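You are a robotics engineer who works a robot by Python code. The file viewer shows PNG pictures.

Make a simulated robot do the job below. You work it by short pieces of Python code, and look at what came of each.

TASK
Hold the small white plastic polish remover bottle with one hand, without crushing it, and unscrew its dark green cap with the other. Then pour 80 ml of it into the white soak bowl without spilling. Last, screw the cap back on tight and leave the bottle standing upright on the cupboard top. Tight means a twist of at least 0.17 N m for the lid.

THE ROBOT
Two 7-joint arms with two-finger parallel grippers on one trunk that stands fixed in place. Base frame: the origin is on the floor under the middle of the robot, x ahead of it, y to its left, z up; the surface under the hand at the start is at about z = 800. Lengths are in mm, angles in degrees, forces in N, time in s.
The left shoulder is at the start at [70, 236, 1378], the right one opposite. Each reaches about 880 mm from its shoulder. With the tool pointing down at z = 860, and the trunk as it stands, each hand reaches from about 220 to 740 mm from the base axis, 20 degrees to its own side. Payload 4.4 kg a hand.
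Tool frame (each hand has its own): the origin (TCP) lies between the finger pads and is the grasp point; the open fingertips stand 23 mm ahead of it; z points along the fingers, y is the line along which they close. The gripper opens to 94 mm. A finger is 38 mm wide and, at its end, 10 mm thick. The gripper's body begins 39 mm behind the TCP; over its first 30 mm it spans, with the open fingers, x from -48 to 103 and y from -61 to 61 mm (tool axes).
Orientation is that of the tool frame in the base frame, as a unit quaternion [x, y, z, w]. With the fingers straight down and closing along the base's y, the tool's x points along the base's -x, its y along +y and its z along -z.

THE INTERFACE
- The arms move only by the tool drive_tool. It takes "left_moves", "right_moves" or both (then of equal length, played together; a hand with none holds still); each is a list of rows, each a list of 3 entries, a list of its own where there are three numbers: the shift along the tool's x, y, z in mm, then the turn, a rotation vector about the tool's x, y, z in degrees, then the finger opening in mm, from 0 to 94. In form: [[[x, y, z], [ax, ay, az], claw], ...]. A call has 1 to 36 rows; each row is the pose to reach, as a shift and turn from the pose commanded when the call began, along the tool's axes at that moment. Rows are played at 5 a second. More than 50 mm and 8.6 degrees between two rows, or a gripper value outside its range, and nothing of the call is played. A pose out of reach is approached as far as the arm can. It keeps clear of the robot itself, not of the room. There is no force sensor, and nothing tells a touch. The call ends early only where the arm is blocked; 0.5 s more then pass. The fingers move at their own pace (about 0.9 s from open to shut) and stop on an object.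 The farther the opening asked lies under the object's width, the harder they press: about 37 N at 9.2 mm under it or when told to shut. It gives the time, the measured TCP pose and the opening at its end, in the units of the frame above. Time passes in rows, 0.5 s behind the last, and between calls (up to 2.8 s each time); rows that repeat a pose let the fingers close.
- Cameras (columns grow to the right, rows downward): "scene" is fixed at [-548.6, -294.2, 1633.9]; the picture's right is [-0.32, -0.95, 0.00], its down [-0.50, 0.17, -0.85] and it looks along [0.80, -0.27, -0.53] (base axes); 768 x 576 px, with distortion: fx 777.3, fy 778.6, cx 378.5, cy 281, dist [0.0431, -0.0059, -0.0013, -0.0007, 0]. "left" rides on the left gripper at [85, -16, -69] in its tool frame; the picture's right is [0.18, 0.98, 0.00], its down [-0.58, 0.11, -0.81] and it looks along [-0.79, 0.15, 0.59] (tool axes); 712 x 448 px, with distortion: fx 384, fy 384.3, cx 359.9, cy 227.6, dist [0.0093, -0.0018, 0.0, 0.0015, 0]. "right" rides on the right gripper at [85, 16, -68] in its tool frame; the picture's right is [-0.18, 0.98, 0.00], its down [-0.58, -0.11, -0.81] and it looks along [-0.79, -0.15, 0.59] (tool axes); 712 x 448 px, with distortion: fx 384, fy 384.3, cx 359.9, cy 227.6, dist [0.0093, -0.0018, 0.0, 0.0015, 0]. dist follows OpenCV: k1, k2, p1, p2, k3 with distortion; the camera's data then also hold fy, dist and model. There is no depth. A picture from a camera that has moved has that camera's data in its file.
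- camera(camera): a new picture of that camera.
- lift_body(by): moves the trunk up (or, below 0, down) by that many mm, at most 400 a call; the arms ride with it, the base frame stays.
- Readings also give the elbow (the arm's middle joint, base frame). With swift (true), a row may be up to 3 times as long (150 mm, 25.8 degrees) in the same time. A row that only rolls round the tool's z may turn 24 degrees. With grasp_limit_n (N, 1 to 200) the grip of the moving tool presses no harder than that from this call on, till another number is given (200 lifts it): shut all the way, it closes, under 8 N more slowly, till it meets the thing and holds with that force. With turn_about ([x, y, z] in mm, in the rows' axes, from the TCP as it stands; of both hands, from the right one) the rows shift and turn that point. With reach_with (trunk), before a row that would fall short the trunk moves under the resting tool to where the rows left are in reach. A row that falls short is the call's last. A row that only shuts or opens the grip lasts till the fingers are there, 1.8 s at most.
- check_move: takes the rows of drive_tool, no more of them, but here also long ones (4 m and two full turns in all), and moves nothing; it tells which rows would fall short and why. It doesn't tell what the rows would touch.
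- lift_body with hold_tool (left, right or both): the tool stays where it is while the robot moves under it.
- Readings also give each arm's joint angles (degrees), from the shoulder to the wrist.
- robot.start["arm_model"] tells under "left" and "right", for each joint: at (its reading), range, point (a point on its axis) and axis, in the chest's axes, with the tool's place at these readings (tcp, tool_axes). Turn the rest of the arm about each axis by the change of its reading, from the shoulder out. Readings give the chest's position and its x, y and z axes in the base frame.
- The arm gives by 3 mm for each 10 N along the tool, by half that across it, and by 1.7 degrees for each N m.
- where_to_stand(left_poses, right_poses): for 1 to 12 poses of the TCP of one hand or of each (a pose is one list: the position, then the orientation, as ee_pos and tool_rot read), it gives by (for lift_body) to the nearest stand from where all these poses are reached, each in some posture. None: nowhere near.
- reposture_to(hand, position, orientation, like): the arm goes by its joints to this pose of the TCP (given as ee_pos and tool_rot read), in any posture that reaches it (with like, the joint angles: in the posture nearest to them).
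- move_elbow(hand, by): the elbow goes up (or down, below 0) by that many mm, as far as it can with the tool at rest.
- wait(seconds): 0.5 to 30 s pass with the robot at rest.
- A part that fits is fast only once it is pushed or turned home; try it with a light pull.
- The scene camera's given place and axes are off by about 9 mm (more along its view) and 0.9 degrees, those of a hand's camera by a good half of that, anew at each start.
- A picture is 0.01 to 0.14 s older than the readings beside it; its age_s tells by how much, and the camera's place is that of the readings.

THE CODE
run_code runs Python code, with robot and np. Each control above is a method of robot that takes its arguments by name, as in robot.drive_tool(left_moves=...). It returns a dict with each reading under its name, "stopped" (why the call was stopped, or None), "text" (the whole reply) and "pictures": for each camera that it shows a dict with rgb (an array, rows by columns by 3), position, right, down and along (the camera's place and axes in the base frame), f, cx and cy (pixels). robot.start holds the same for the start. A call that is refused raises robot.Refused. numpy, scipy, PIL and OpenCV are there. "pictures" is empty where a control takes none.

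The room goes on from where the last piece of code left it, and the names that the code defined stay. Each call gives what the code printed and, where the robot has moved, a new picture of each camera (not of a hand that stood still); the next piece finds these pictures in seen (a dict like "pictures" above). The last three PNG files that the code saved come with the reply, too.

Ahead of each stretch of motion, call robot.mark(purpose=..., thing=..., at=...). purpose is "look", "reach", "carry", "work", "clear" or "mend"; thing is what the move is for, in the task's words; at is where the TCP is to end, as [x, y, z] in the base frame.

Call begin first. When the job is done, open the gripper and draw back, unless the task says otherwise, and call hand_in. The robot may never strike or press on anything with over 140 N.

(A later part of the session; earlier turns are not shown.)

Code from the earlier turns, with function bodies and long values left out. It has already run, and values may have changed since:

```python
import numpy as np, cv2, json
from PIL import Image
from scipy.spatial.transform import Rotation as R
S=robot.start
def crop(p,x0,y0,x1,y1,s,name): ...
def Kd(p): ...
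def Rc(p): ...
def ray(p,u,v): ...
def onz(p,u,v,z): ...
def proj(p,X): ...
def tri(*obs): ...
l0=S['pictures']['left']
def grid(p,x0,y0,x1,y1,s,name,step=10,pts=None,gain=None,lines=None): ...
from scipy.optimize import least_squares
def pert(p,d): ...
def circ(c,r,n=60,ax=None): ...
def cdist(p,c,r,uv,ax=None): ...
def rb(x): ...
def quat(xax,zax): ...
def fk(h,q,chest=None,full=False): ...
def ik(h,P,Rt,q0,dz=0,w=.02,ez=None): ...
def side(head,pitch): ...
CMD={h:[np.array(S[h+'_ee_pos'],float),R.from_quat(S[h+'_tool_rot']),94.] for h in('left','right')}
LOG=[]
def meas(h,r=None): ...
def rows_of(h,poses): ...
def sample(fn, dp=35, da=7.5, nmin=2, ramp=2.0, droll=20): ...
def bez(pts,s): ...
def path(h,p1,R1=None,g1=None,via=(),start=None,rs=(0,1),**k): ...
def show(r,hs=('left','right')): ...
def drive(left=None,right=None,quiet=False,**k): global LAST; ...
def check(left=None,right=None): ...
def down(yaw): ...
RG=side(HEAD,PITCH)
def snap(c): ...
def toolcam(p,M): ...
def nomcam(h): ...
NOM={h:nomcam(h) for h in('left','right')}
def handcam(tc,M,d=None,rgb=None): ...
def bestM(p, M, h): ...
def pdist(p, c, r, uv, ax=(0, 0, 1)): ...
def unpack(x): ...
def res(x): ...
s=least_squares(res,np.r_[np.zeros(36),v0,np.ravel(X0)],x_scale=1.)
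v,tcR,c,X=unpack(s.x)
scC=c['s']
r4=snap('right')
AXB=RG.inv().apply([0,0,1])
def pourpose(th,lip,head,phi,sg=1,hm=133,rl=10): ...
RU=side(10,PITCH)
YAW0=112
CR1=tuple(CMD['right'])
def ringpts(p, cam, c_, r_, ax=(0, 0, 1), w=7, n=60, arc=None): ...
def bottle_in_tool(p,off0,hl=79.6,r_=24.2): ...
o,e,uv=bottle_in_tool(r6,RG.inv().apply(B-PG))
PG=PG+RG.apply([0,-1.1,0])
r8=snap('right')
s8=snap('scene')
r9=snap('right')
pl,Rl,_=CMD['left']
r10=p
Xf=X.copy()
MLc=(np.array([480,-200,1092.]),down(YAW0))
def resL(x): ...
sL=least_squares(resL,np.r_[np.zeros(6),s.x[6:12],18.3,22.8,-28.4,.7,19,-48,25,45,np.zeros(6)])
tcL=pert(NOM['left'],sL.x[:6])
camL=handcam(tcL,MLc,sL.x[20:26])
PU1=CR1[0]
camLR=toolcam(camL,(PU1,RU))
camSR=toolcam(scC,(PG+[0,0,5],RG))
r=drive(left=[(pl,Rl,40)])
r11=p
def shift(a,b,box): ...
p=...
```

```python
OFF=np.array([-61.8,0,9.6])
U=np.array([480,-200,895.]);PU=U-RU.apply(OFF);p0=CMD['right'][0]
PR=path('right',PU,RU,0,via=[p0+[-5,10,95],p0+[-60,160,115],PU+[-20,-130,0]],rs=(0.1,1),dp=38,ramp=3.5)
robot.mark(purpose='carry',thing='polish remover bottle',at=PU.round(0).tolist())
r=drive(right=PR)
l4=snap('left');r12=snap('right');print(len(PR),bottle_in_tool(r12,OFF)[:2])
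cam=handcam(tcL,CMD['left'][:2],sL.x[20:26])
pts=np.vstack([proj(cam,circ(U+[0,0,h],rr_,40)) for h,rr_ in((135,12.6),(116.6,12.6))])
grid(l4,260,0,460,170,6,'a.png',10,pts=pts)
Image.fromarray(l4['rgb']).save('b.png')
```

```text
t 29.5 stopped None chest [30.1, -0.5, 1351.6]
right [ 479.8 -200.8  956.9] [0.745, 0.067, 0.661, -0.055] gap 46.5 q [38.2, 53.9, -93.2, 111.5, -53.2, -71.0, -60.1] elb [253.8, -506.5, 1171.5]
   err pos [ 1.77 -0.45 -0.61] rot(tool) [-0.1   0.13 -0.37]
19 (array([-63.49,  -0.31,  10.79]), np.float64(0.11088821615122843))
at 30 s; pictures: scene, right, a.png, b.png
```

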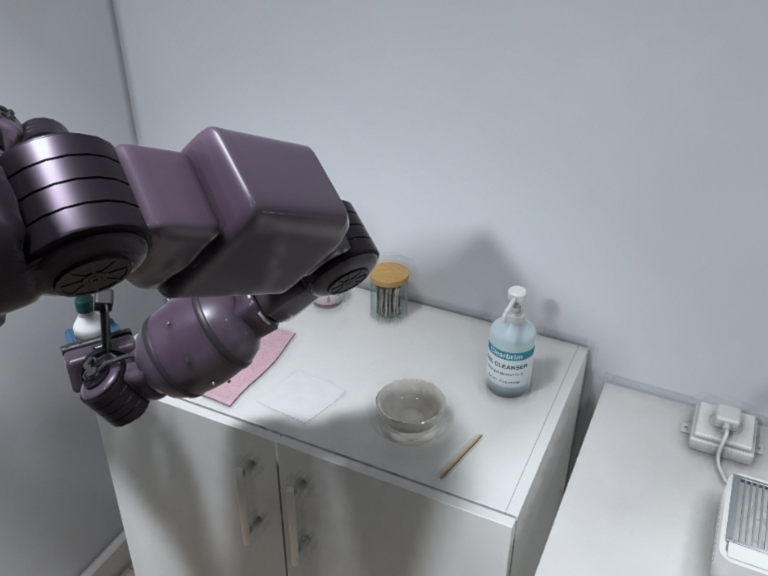

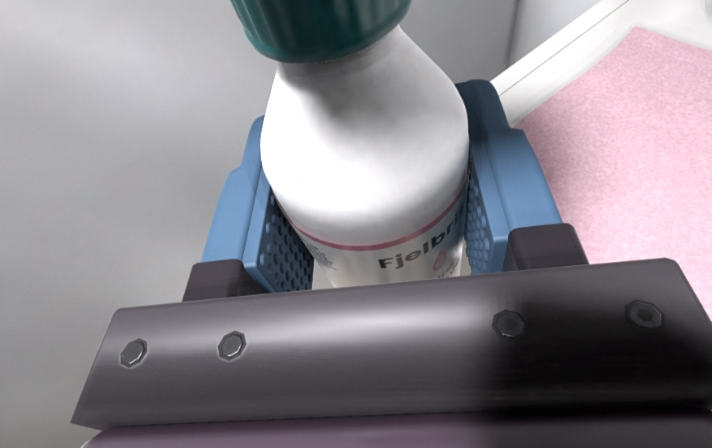

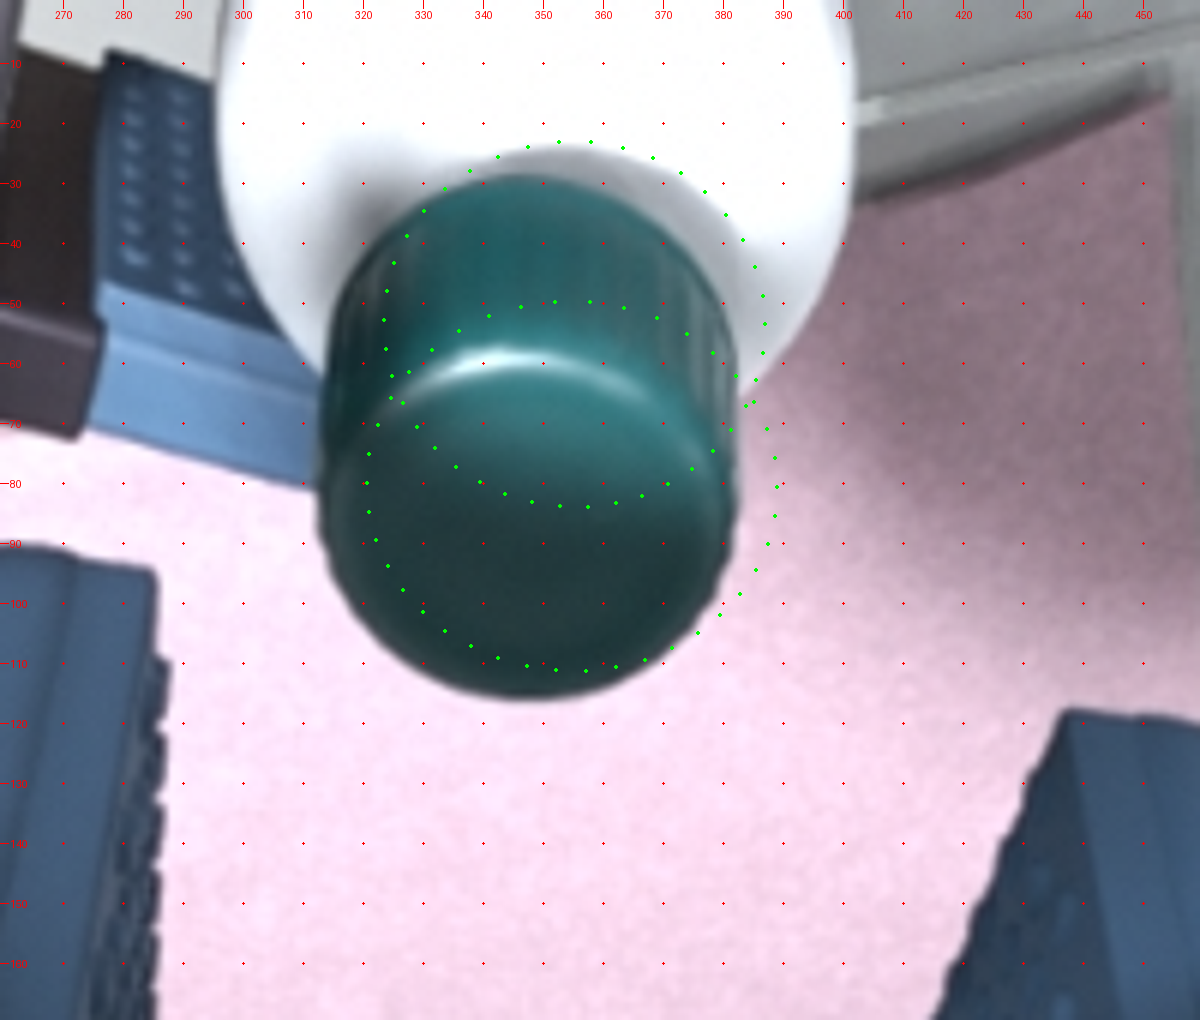

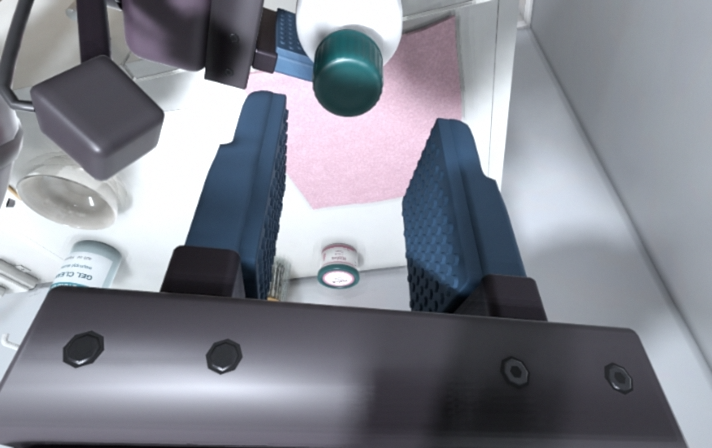

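```python
def green_edge(p,box,th=6,up=4):
    x0,y0,x1,y1=box;a=p['rgb'][y0:y1,x0:x1].astype(np.float32)
    a=cv2.resize(a,None,fx=up,fy=up,interpolation=cv2.INTER_CUBIC)
    m=((a[...,1]-a[...,0]>th)&(a[...,2]-a[...,1]<22)&(a[...,0]<150)).astype(np.uint8)
    m=cv2.morphologyEx(m,cv2.MORPH_OPEN,np.ones((7,7)))
    cs=cv2.findContours(m,cv2.RETR_EXTERNAL,cv2.CHAIN_APPROX_NONE)[0];cc=max(cs,key=cv2.contourArea)[:,0].astype(float)
    cc=(cc+.5)/up-.5+[x0,y0]
    return cc[(cc[:,1]>y0+1)&(cc[:,1]<y1-2)&(cc[:,0]>x0+1)&(cc[:,0]<x1-2)][::8]
def refine(p,pts,hull,w=3):
    # snap to strongest colour gradient along the outline's normal
    from scipy.ndimage import map_coordinates as mc
    a=cv2.GaussianBlur(p['rgb'].astype(np.float32),(0,0),.6);c_=hull.mean(0);out=[]
    for i,q in enumerate(pts):
        t=pts[min(i+2,len(pts)-1)]-pts[max(i-2,0)]
        if np.linalg.norm(t)<1e-3:continue
        t/=np.linalg.norm(t);nn=np.array([-t[1],t[0]]);d=np.arange(-w,w+.01,.2);Q=q+d[:,None]*nn
        val=np.array([mc(a[...,k_],[Q[:,1],Q[:,0]],order=3,prefilter=False) for k_ in range(3)]);g=np.linalg.norm(np.gradient(val,axis=1),axis=0)
        wt=np.clip(g-.6*g.max(),0,None);out.append((Q*wt[:,None]).sum(0)/wt.sum())
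    return np.array(out)
def hull_of(cam,c_,ax,prof):
    P=np.vstack([proj(cam,circ(np.array(c_)+np.array(ax)*h,r_,120,ax)) for r_,h in prof])
    from scipy.spatial import ConvexHull
    H=ConvexHull(P);return P[H.vertices],H.equations
def sil(cam,c_,ax,prof,uv):
    _,E=hull_of(cam,c_,ax,prof);return (uv@E[:,:2].T+E[:,2]).max(1)
def capprof(rc,h,f=1.3): return [(rc-.3,0),(rc,.4),(rc,h-f),(rc-.3*f,h-.3*f),(rc-f,h)]
eL=green_edge(l4,(300,15,400,130));eL=refine(l4,eL,eL)
eR=green_edge(r12,(200,0,440,90));eR=refine(r12,eR,eR)
uvR=bottle_in_tool(r12,OFF)[2]
a=grid(l4,290,10,410,130,5,None,10,pts=eL);b_=grid(r12,200,0,500,300,2,None,20,pts=np.vstack([eR,uvR]))
Image.fromarray(np.hstack([np.array(a),np.array(b_)])).save('a.png')
def bframe(x):
    ax=R.from_rotvec(np.radians([0,x[3],x[4]])).apply(AXB);return x[:3],ax
def resB(x):
    o_,ax=bframe(x);rc,hb,hc,hl,br=x[5:10]
    out=list(sil(tcR,o_+ax*hb,ax,capprof(rc,hc-hb),eR)/1.5)+list(pdist(tcR,o_+ax*hl,br,uvR,ax)/1.)
    cl=toolcam(handcam(tcL,CMD['left'][:2],x[10:16]),(PU,RU))
    out+=list(sil(cl,o_+ax*hb,ax,capprof(rc,hc-hb),eL)/1.5)
    out+=list(x[10:16]/[1.2,1.2,1.2,.25,.25,.25])+[(o_+ax*62)[1]/.3,x[4]/.3,x[3]/.7,(o_[0]+62)/1,(rc-12.6)/.2,(hb-116.6)/1,(hc-135.1)/1,(hl-79.6)/1,(br-24.2)/.4,(hc-hl-55.5)/.6]
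    return np.array(out)
sB=least_squares(resB,np.r_[OFF,0,0,12.6,116.6,135.1,79.6,24.2,np.zeros(6)],loss='soft_l1');print(sB.x,sB.cost,len(sB.fun))
o_,ax=bframe(sB.x);top=PU+RU.apply(o_+ax*sB.x[7]);print('cap top base',top,'axis',RU.apply(ax))
Pl=CMD['left'][0]+sB.x[10:13];Rl_=CMD['left'][1]*R.from_rotvec(np.radians(sB.x[13:16]))
print('cap top in left tool',Rl_.inv().apply(top-Pl),'axis',Rl_.inv().apply(RU.apply(ax)))
```

```text
[-60.97  -0.13   6.75  -0.63   0.2   13.17 117.13 135.18  79.77  23.09   0.11   1.83  -0.34   0.     0.06   0.  ] 21.037270452275642 283
cap top base [ 478.84 -200.55 1031.34] axis [ 0.01 -0.    1.  ]
cap top in left tool [-1.79 -2.07 60.31] axis [-0.    0.01 -1.  ]
at 30 s; pictures: a.png
```

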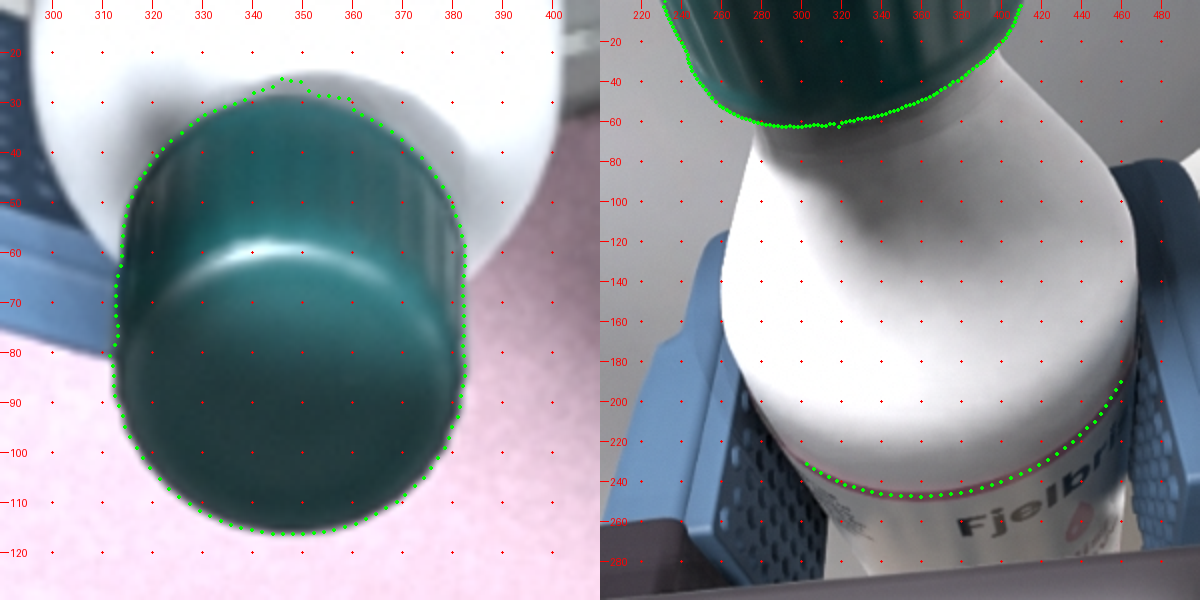

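```python
C4=tuple(CMD['left']);pl,Rl,_=CMD['left']
PC=pl+Rl.apply([-1.8,-2.1,51.3])
robot.mark(purpose='reach',thing='dark green cap',at=PC.round(0).tolist())
r=drive(left=path('left',PC,Rl,40,via=[pl+Rl.apply([-1.8,-2.1,15])],dp=16))
l5=snap('left');r13=snap('right');C5=tuple(CMD['left'])
pts=np.vstack([proj(tcL,circ([0,0,z],13.1,60)) for z in(9,27)])
grid(l5,240,60,480,300,5,'a.png',10,pts=pts)
Image.fromarray(r13['rgb']).save('b.png')
```

```text
t 30.9 stopped None chest [30.1, -0.5, 1351.6]
left [ 479.3 -201.6 1040.1] [0.56, 0.828, -0.002, -0.002] gap 40.0 q [94.9, 1.0, -101.5, 70.7, -79.4, 62.3, -163.2] elb [421.6, 103.6, 1360.6]
   err pos [ 0.57  0.86 -0.6 ] rot(tool) [0.32 0.06 0.14]
at 31 s; pictures: scene, left, a.png, b.png
```

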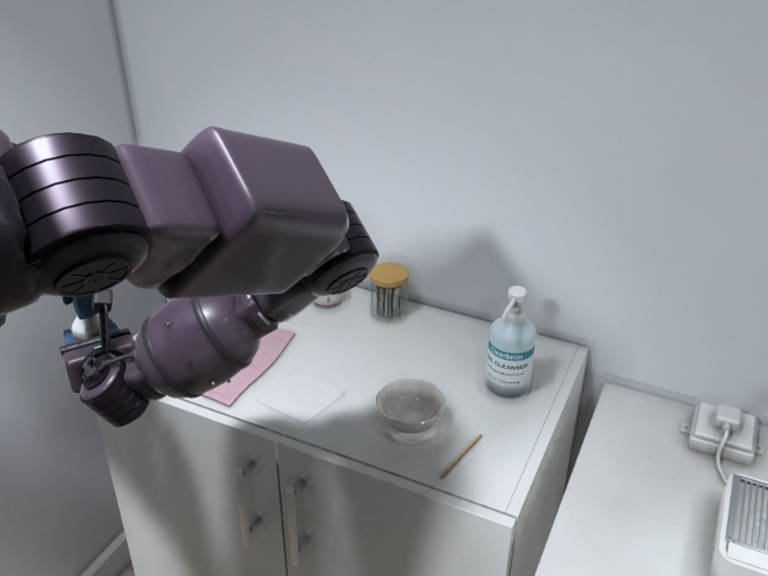

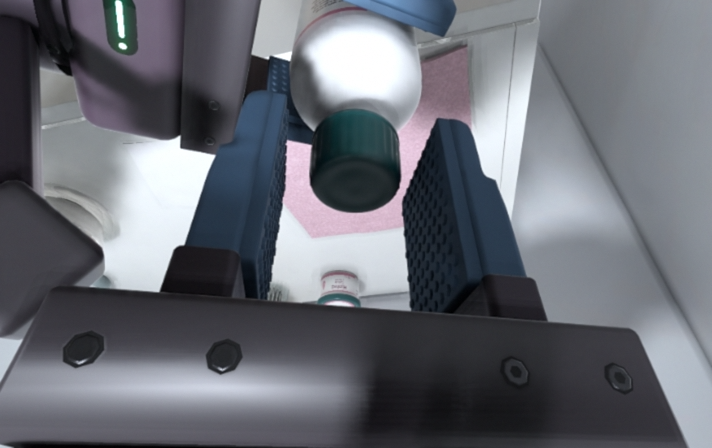

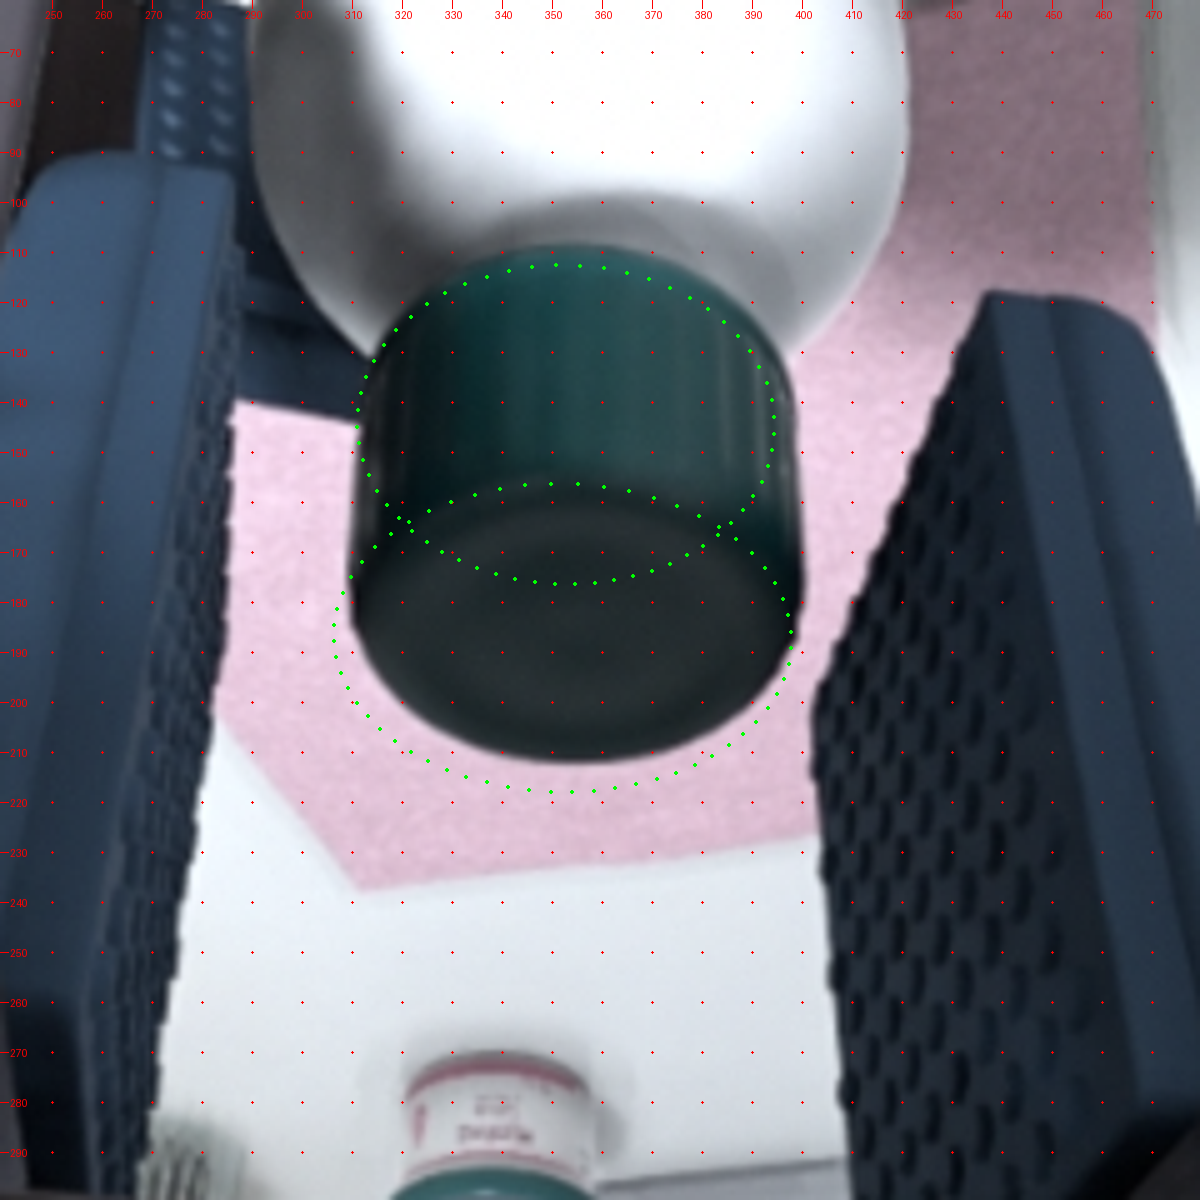

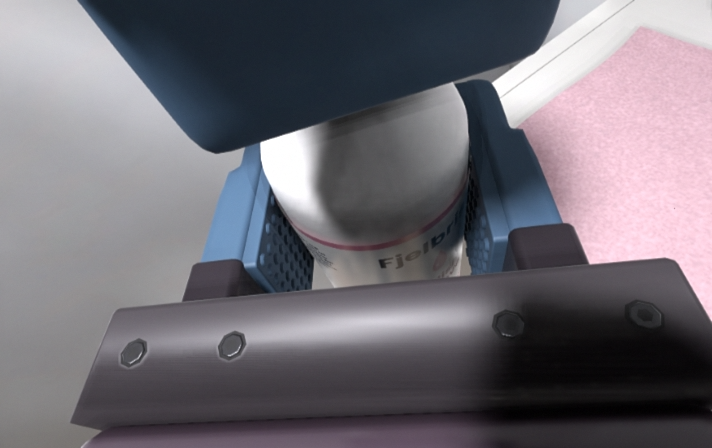

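```python
def radial_edge(p,cam,c_,ax,prof,w=7,n=70):
    H,_=hull_of(cam,c_,ax,prof);H=np.vstack([H,H[:1]]);d=np.r_[0,np.cumsum(np.linalg.norm(np.diff(H,axis=0),axis=1))]
    t=np.linspace(0,d[-1],n,endpoint=False);P=np.c_[np.interp(t,d,H[:,0]),np.interp(t,d,H[:,1])]
    return refine(p,P,P,w)
e5=radial_edge(l5,tcL,[1,.7,27],[0,0,-1],capprof(13.1,18),4)
e4=radial_edge(l4,tcL,[-1.8,-2.1,78.3],[0,0,-1],capprof(13.1,18),2.5)
def resC(x):
    c_=x[:3];rc,h=x[3:5];d=np.array([-1.8,-2.1,51.3])+x[5:8]
    return np.r_[sil(tcL,c_,[0,0,-1],capprof(rc,h),e5)/.7,sil(tcL,c_+d,[0,0,-1],capprof(rc,h),e4)/.7,x[5:8]/.35*2,(h-18)/.7*2]
sC=least_squares(resC,[1,.7,27,13.1,18,0,0,0],loss='soft_l1');print(sC.x,sC.cost)
for rc in(12.6,13.0,13.4):
    f=least_squares(lambda x:sil(tcL,x[:3],[0,0,-1],capprof(rc,x[3]),e5),[1,.7,27,18],loss='soft_l1');print(rc,f.x,f.cost)
# left finger seen from the right camera
def r2l(dx=0):
    return toolcam(handcam(tcR,(PU,RU)),(C5[0]+sB.x[10:13]+C5[1].apply([dx,0,0]),C5[1]))
cm=r2l()
pts=[[x_,-30,z] for x_ in(-19,19) for z in np.arange(10,23.1,1)]+[[x_,-30,23] for x_ in np.arange(-19,19.1,2)]+[[x_,-21,23] for x_ in(-19,19)]
grid(r13,40,0,620,200,2.5,'a.png',20,pts=proj(cm,pts),gain=(0,150))
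grid(l5,290,90,420,230,6,'b.png',10,pts=e5)
```

```text
[ 0.46  0.68 28.47 13.37 17.85 -1.46 -0.6  -0.01] 40.29330245819499
12.6 [ 5.32 -0.1  22.9  16.82] 10.037236488976822
13.0 [ 2.88  0.3  25.68 17.32] 10.135979302999004
13.4 [ 0.44  0.7  28.48 17.82] 10.229344987280312
at 31 s; pictures: a.png, b.png
```

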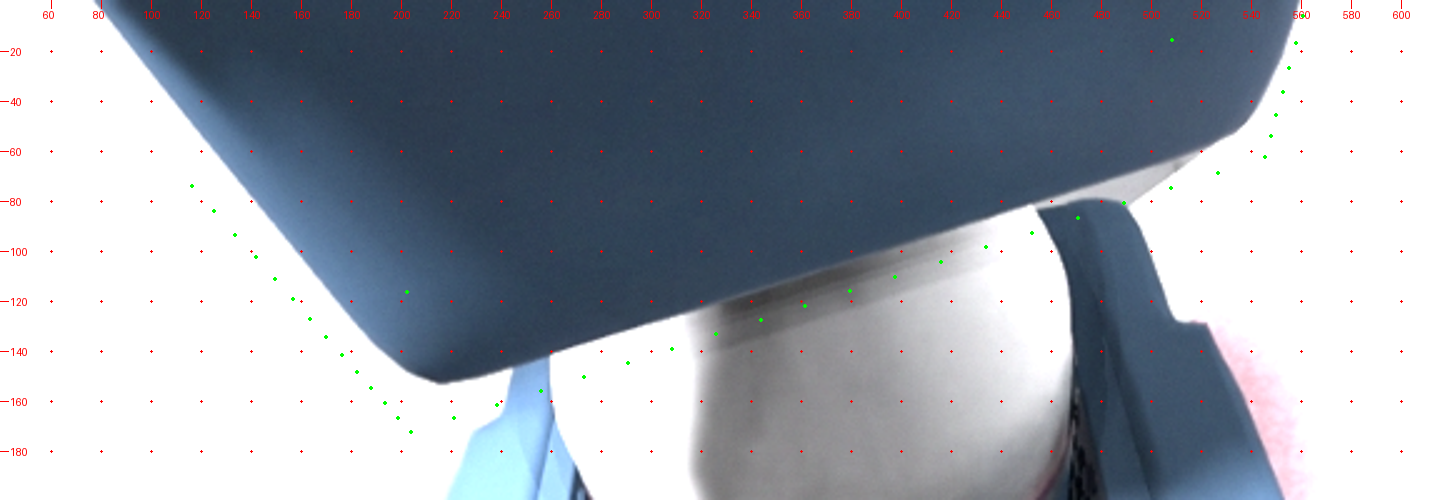

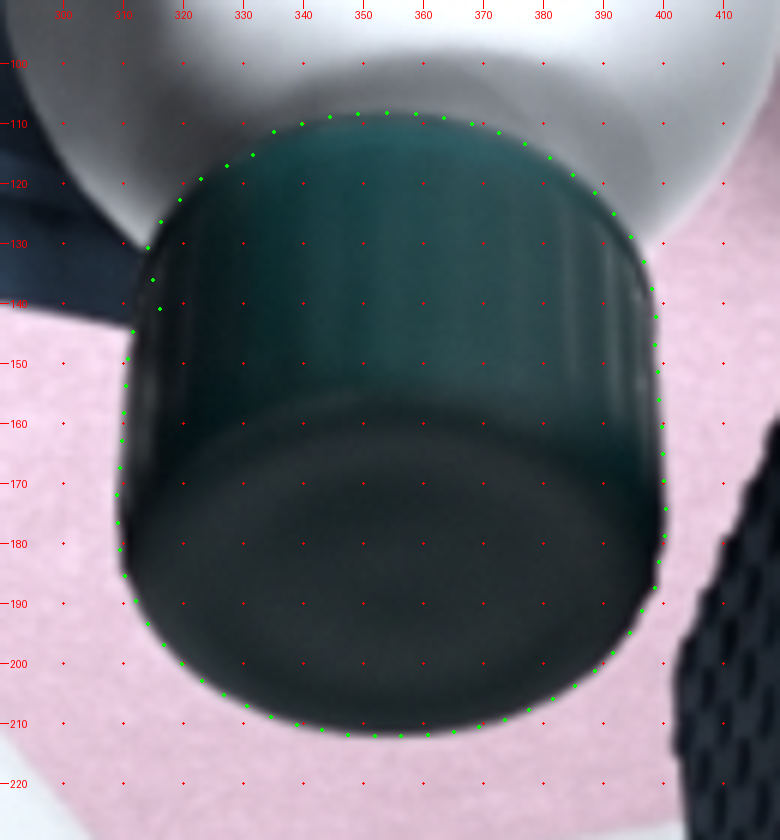

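```python
print('right fingers',shift(r9,r12,(495,215,550,255)),shift(r9,r12,(205,240,260,285)))
PC=PC+Rl.apply([.5,.7,1.2])
robot.mark(purpose='reach',thing='dark green cap',at=PC.round(0).tolist())
r=drive(left=[(PC,Rl,40),(PC,Rl,0)],grasp_limit_n=25)
show(r,['right'])
l6=snap('left');r14=snap('right')
Image.fromarray(r14['rgb']).save('b.png');print(r['text'])
```

```text
right fingers (array([12.95, -2.59]), 0.786) (array([-0.69, -0.39]), 0.986)
t 32.0 stopped None chest [30.0, -0.6, 1351.6]
left [ 479.3 -200.7 1039.7] [0.56, 0.828, -0.001, -0.002] gap 26.6 q [94.8, 1.1, -101.6, 70.7, -79.5, 62.3, -163.2] elb [421.6, 103.6, 1360.6]
   err pos [0.11 1.03 0.2 ] rot(tool) [0.22 0.13 0.14]
t 32.0 stopped None chest [30.0, -0.6, 1351.6]
right [ 477.9 -202.5  957.4] [0.745, 0.066, 0.661, -0.056] gap 46.5 q [38.2, 54.0, -93.2, 111.5, -53.3, -70.9, -60.0] elb [262.2, -507.1, 1172.9]
   err pos [-0.13 -2.15 -0.11] rot(tool) [-0.09  0.14 -0.21]
t: 32.0
left_ee_pos: [479.3, -200.7, 1039.7]
left_tool_rot: [0.56, 0.828, -0.001, -0.002]
left_finger_gap: 26.6
left_joint angles: [94.8, 1.1, -101.6, 70.7, -79.5, 62.3, -163.2]
left_elbow: [421.6, 103.6, 1360.6]
right_ee_pos: [477.9, -202.5, 957.4]
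right_tool_rot: [0.745, 0.066, 0.661, -0.056]
right_finger_gap: 46.5
right_joint angles: [38.2, 54.0, -93.2, 111.5, -53.3, -70.9, -60.0]
right_elbow: [262.2, -507.1, 1172.9]
left joints allow a turn about the tool's z of: [10.0, -160.0]
trunk travel left (down, up): [-358.0, 30.0]
chest position: [30.0, -0.6, 1351.6]
chest axes: [[1.0, 0.0, 0.0017], [0.0, 1.0, 0.0001], [-0.0017, -0.0001, 1.0]]
at 32 s; pictures: scene, left, b.png
```

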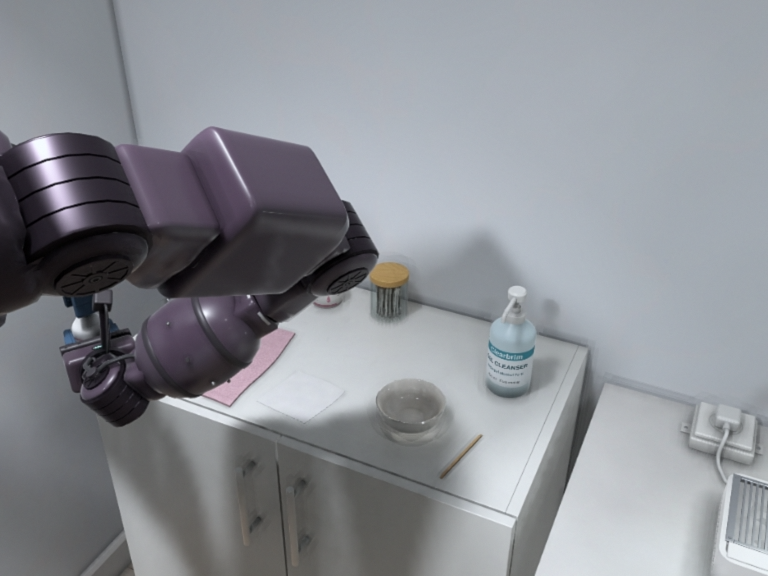

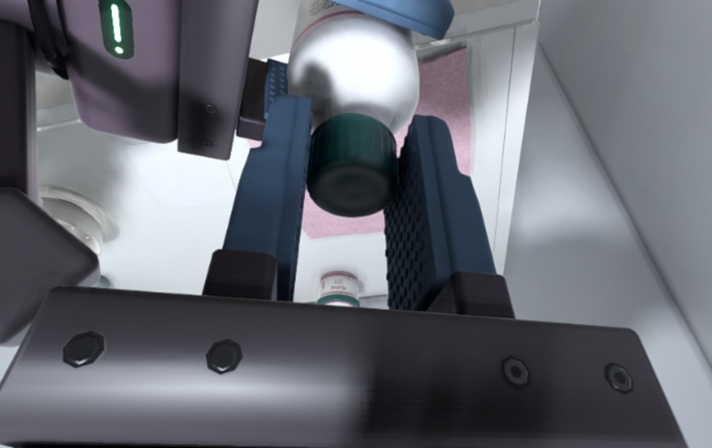

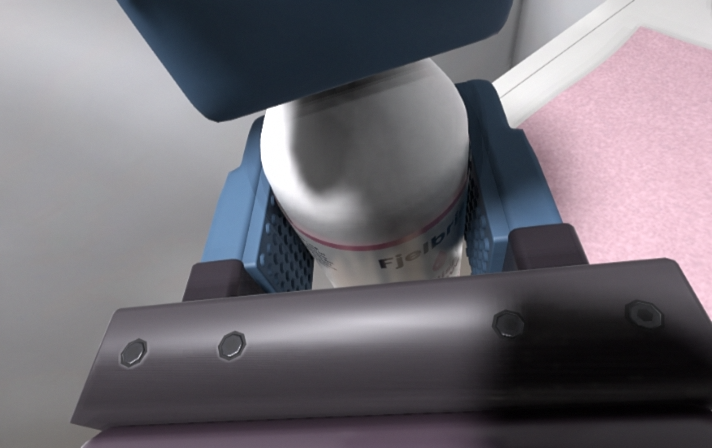

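```python
def twist(a0,a1,z0,z1,step=12,g=0,ease=True):
    n=max(2,int(np.ceil(abs(a1-a0)/step)));w=np.ones(n+1) if ease else np.ones(n)
    if ease:w[0]=.5;w[-1]=.5
    f=np.cumsum(w)/w.sum()
    return [(PC+[0,0,z0+(z1-z0)*u],down(YAW0+a0+(a1-a0)*u),g) for u in f]
check(left=twist(0,330,0,3,step=15,ease=False))
PITCH_T=3./360
robot.mark(purpose='work',thing='dark green cap',at=PC.round(0).tolist())
r=drive(left=[(PC,Rl,0)]*2+twist(0,30,0,30*PITCH_T,step=6))
show(r,['right'])
l7=snap('left');r15=snap('right')
im=np.hstack([np.array(grid(x,230,100,500,300,3,None,20)) for x in(r14,r15)]);Image.fromarray(im).save('a.png')
print('label',shift(r14,r15,(372,240,440,275)));print([x for x in r['text'].split('\n') if 'allow' in x])
```

```text
left hand would fall short: row 12, 13, 14, 15, 16, 17, 18, 19, 20, 21, 22 (row 12: joint 7 at its end (1 is at the shoulder); short by 1.0 mm and 169.0 degrees; another posture of the arm reaches the last pose; with reach_with the robot looks for a place from which the rows are in reach)
t 34.1 stopped None chest [30.1, -0.6, 1351.4]
left [ 478.6 -202.2 1039.5] [0.327, 0.945, -0.002, -0.004] gap 26.3 q [95.8, 0.9, -102.9, 70.7, -77.5, 61.1, -133.7] elb [419.4, 100.5, 1359.3]
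   err pos [-0.59 -0.47 -0.25] rot(tool) [0.37 0.36 0.17]
t 34.1 stopped None chest [30.1, -0.6, 1351.4]
right [ 479.1 -201.   956.6] [0.746, 0.067, 0.66, -0.059] gap 45.6 q [39.0, 54.0, -94.2, 111.4, -53.1, -71.2, -59.2] elb [264.5, -504.1, 1176.3]
   err pos [ 1.07 -0.65 -0.91] rot(tool) [ 0.24 -0.   -0.05]
label (array([-2.19,  9.79]), 0.594)
["left joints allow a turn about the tool's z of: [40.0, -130.0]"]
at 34 s; pictures: scene, left, a.png
```

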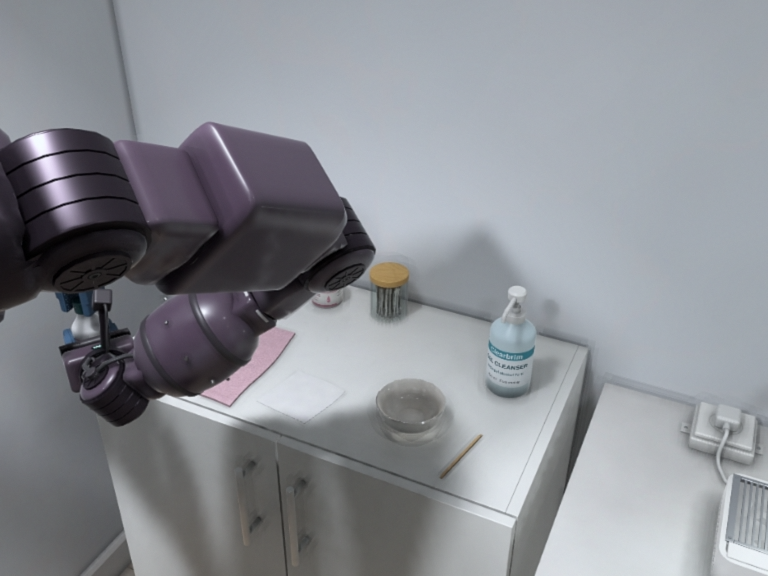

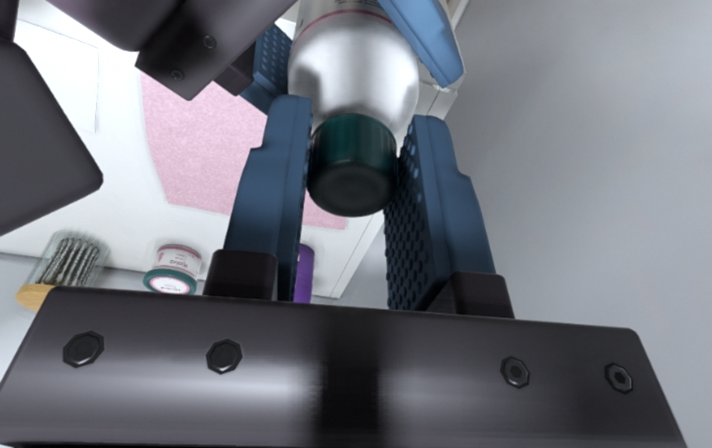

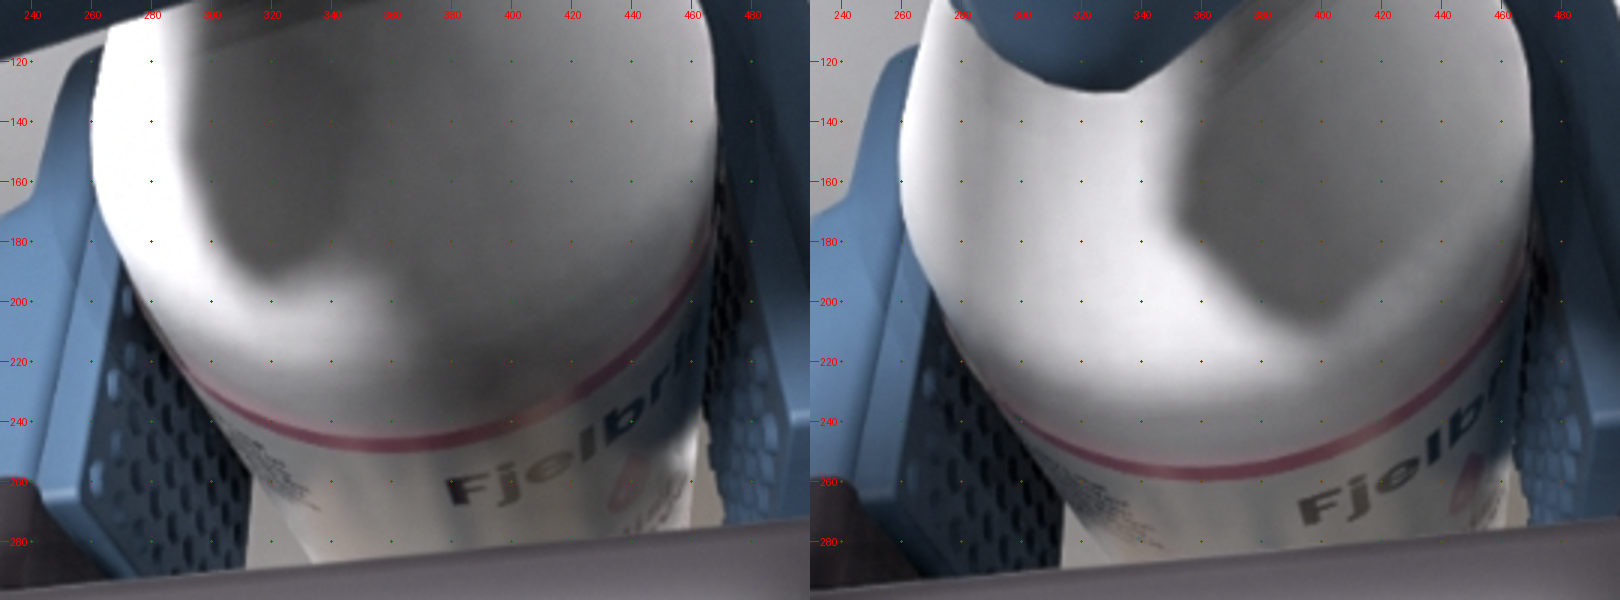

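```python
def rows_of(h,poses):
    p0,R0,_=CMD[h];out=[];prev=np.zeros(3)
    for p,Rr,g in poses:
        rv=np.degrees((R0.inv()*Rr).as_rotvec());n=np.linalg.norm(rv)
        if n>1e-6:
            cands=[rv+rv/n*360*k_ for k_ in(-1,0,1)];rv=min(cands,key=lambda c_:np.linalg.norm(c_-prev))
        prev=rv;out.append([R0.inv().apply(p-p0).round(3).tolist(),rv.round(4).tolist(),round(float(g),1)])
    return out
check(left=twist(30,330,0,3,step=15,ease=False))
for n,p in(('r12',r12),('r13',r13),('r14',r14),('r15',r15)):
    print(n,bottle_in_tool(p,OFF,r_=23.5)[:2],'Lfinger',shift(r14,p,(205,240,260,285)),'Rfinger',shift(r14,p,(530,200,590,255)))
im=np.hstack([np.array(grid(x,170,0,600,300,1.85,None,20)) for x in(r14,r15)]);Image.fromarray(im).save('a.png')
im=np.hstack([np.array(grid(x,250,0,460,240,3.8,None,20,gain=(0,200))) for x in(l6,l7)]);Image.fromarray(im).save('b.png')
```

```text
every row is in reach
r12 (array([-61.59,   0.01,   8.76]), np.float64(0.12642180820978738)) Lfinger (array([-0.04, -0.01]), 0.999) Rfinger (array([0.4 , 0.11]), 0.983)
r13 (array([-61.12,   0.02,   8.51]), np.float64(0.13299581021729534)) Lfinger (array([-0.09,  0.01]), 1.0) Rfinger (array([-0.01,  0.02]), 1.0)
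r14 (array([-61.42,   0.  ,   8.64]), np.float64(0.13813824534186006)) Lfinger (array([-0.08, -0.01]), 1.0) Rfinger (array([0.02, 0.  ]), 1.0)
r15 (array([-62.59,  -0.12,   6.96]), np.float64(0.1955321293621034)) Lfinger (array([ 2.08, -0.42]), 0.91) Rfinger (array([-2.76,  0.87]), 0.957)
at 34 s; pictures: scene, a.png, b.png
```

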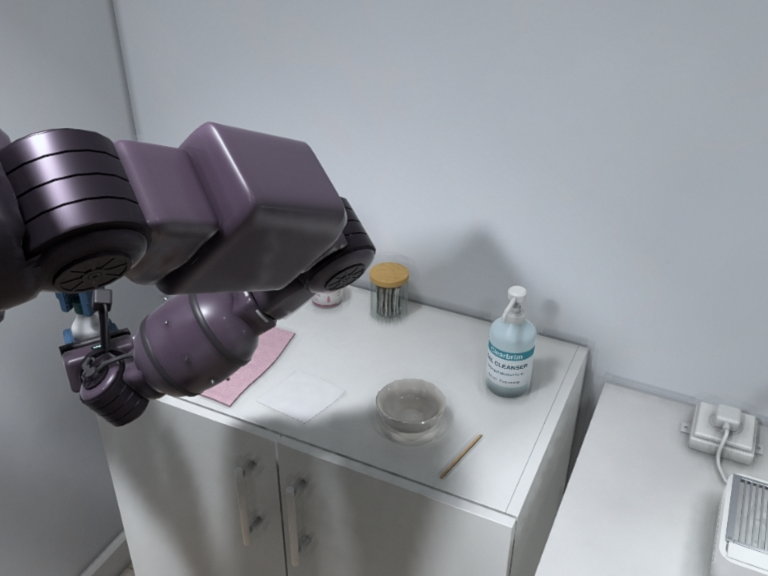

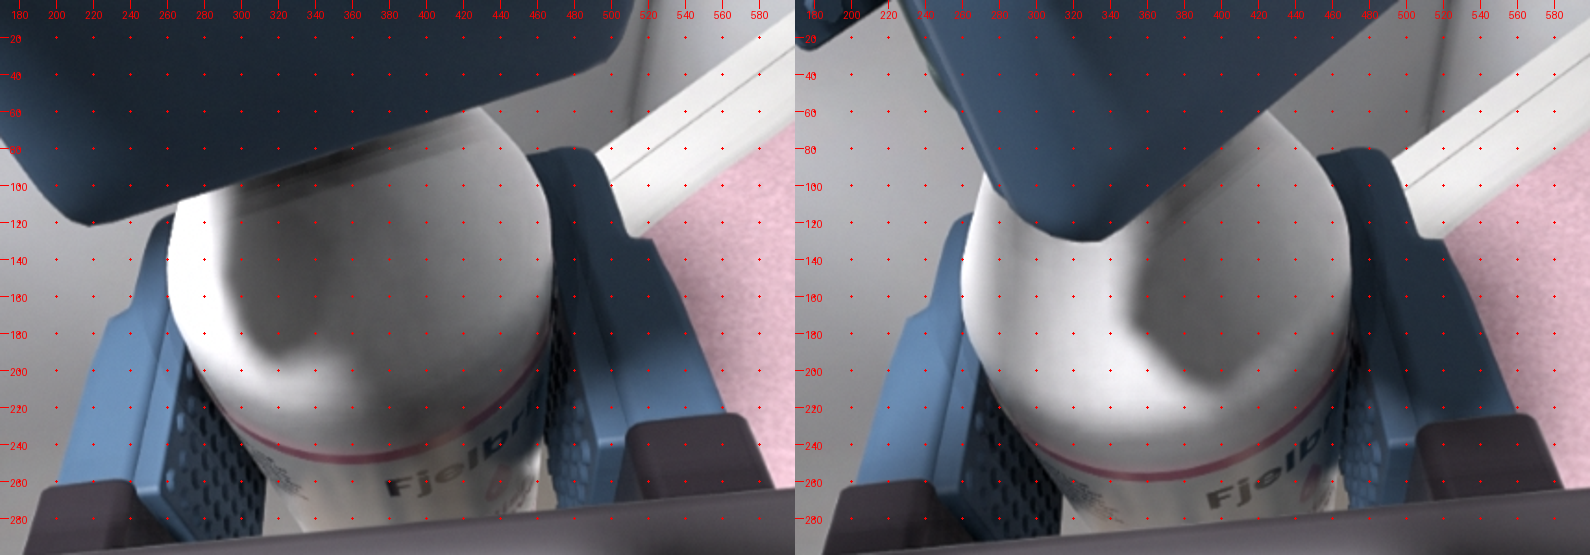

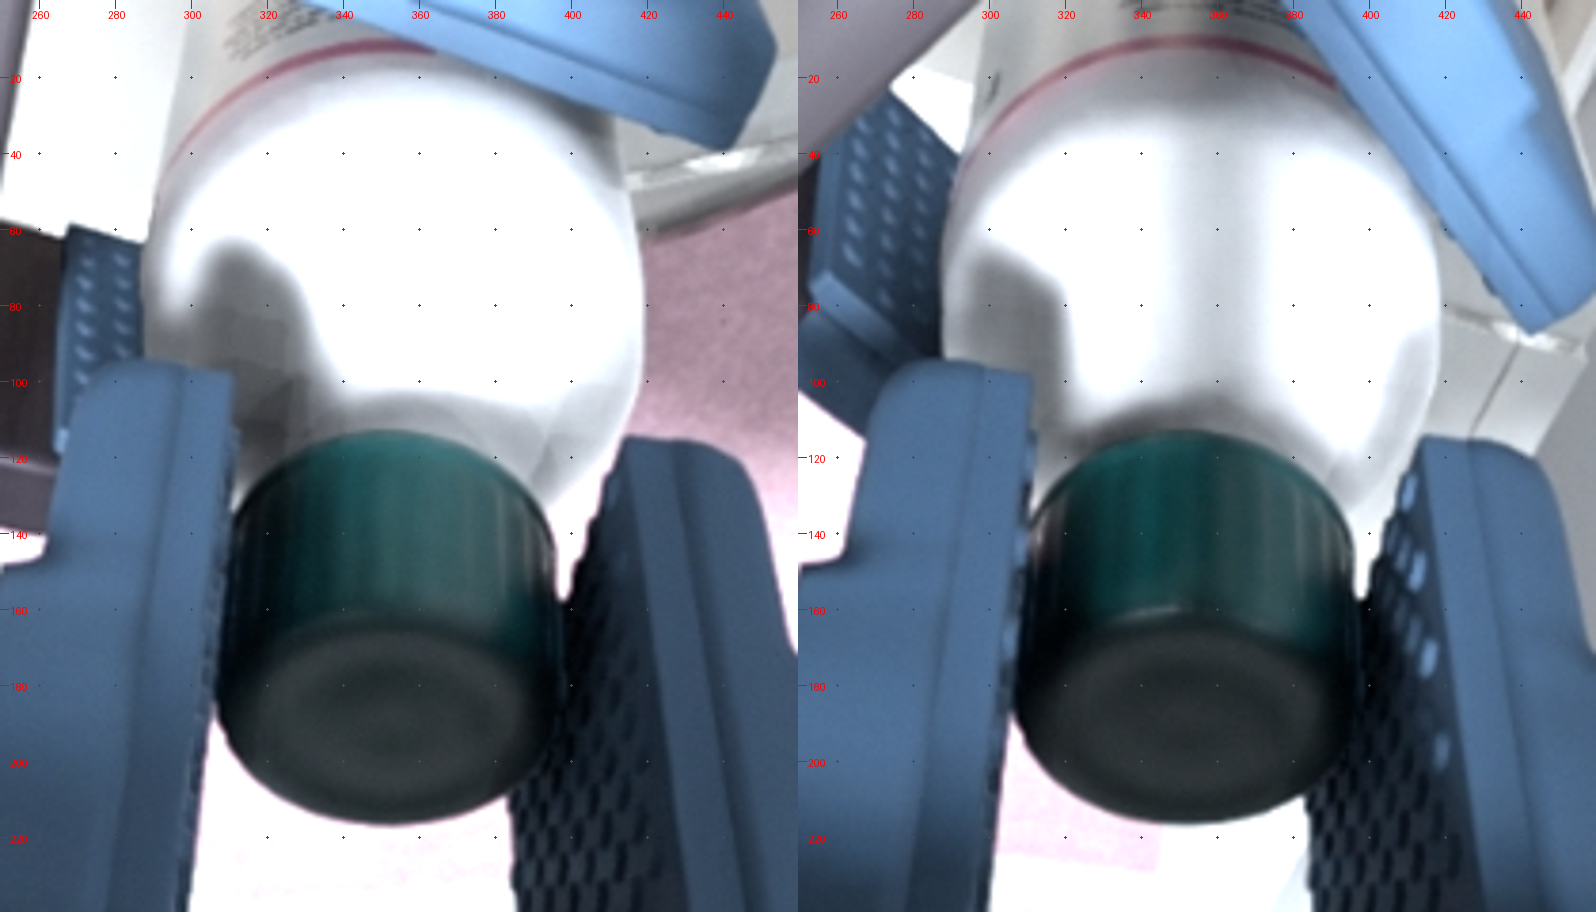

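```python
PC0=PC.copy();PC=PC-1.3*RU.apply([0,0,1])*[1,1,0]
r=drive(left=twist(30,180,30*PITCH_T,180*PITCH_T,step=16))
show(r,['right'])
l8=snap('left');r16=snap('right')
print(bottle_in_tool(r16,OFF,r_=23.5)[:2],[x for x in r['text'].split('\n') if 'allow' in x])
im=np.hstack([np.array(grid(x,170,0,600,300,1.85,None,20)) for x in(r15,r16)]);Image.fromarray(im).save('a.png')
im=np.hstack([np.array(grid(x,250,0,460,240,3.8,None,20,gain=(0,200))) for x in(l7,l8)]);Image.fromarray(im).save('b.png')
```

```text
t 36.6 stopped None chest [28.6, -0.3, 1353.1]
left [ 477.9 -202.7 1040.2] [0.828, -0.561, 0.001, -0.001] gap 26.3 q [104.6, -2.2, -114.0, 70.7, -62.9, 51.6, 12.8] elb [404.8, 71.0, 1407.5]
   err pos [-0.02 -0.75 -0.8 ] rot(tool) [0.16 0.03 0.24]
t 36.6 stopped None chest [28.6, -0.3, 1353.1]
right [ 479.2 -201.3  956.9] [0.746, 0.065, 0.66, -0.059] gap 45.2 q [38.9, 53.8, -94.2, 111.1, -53.3, -71.2, -58.9] elb [259.9, -506.5, 1177.4]
   err pos [ 1.17 -0.95 -0.61] rot(tool) [0.09 0.01 0.12]
(array([-62.45,  -0.14,   6.82]), np.float64(0.1694235661680784)) ["left joints allow a turn about the tool's z of: [190.0, -10.0]"]
at 37 s; pictures: scene, left, a.png, b.png
```

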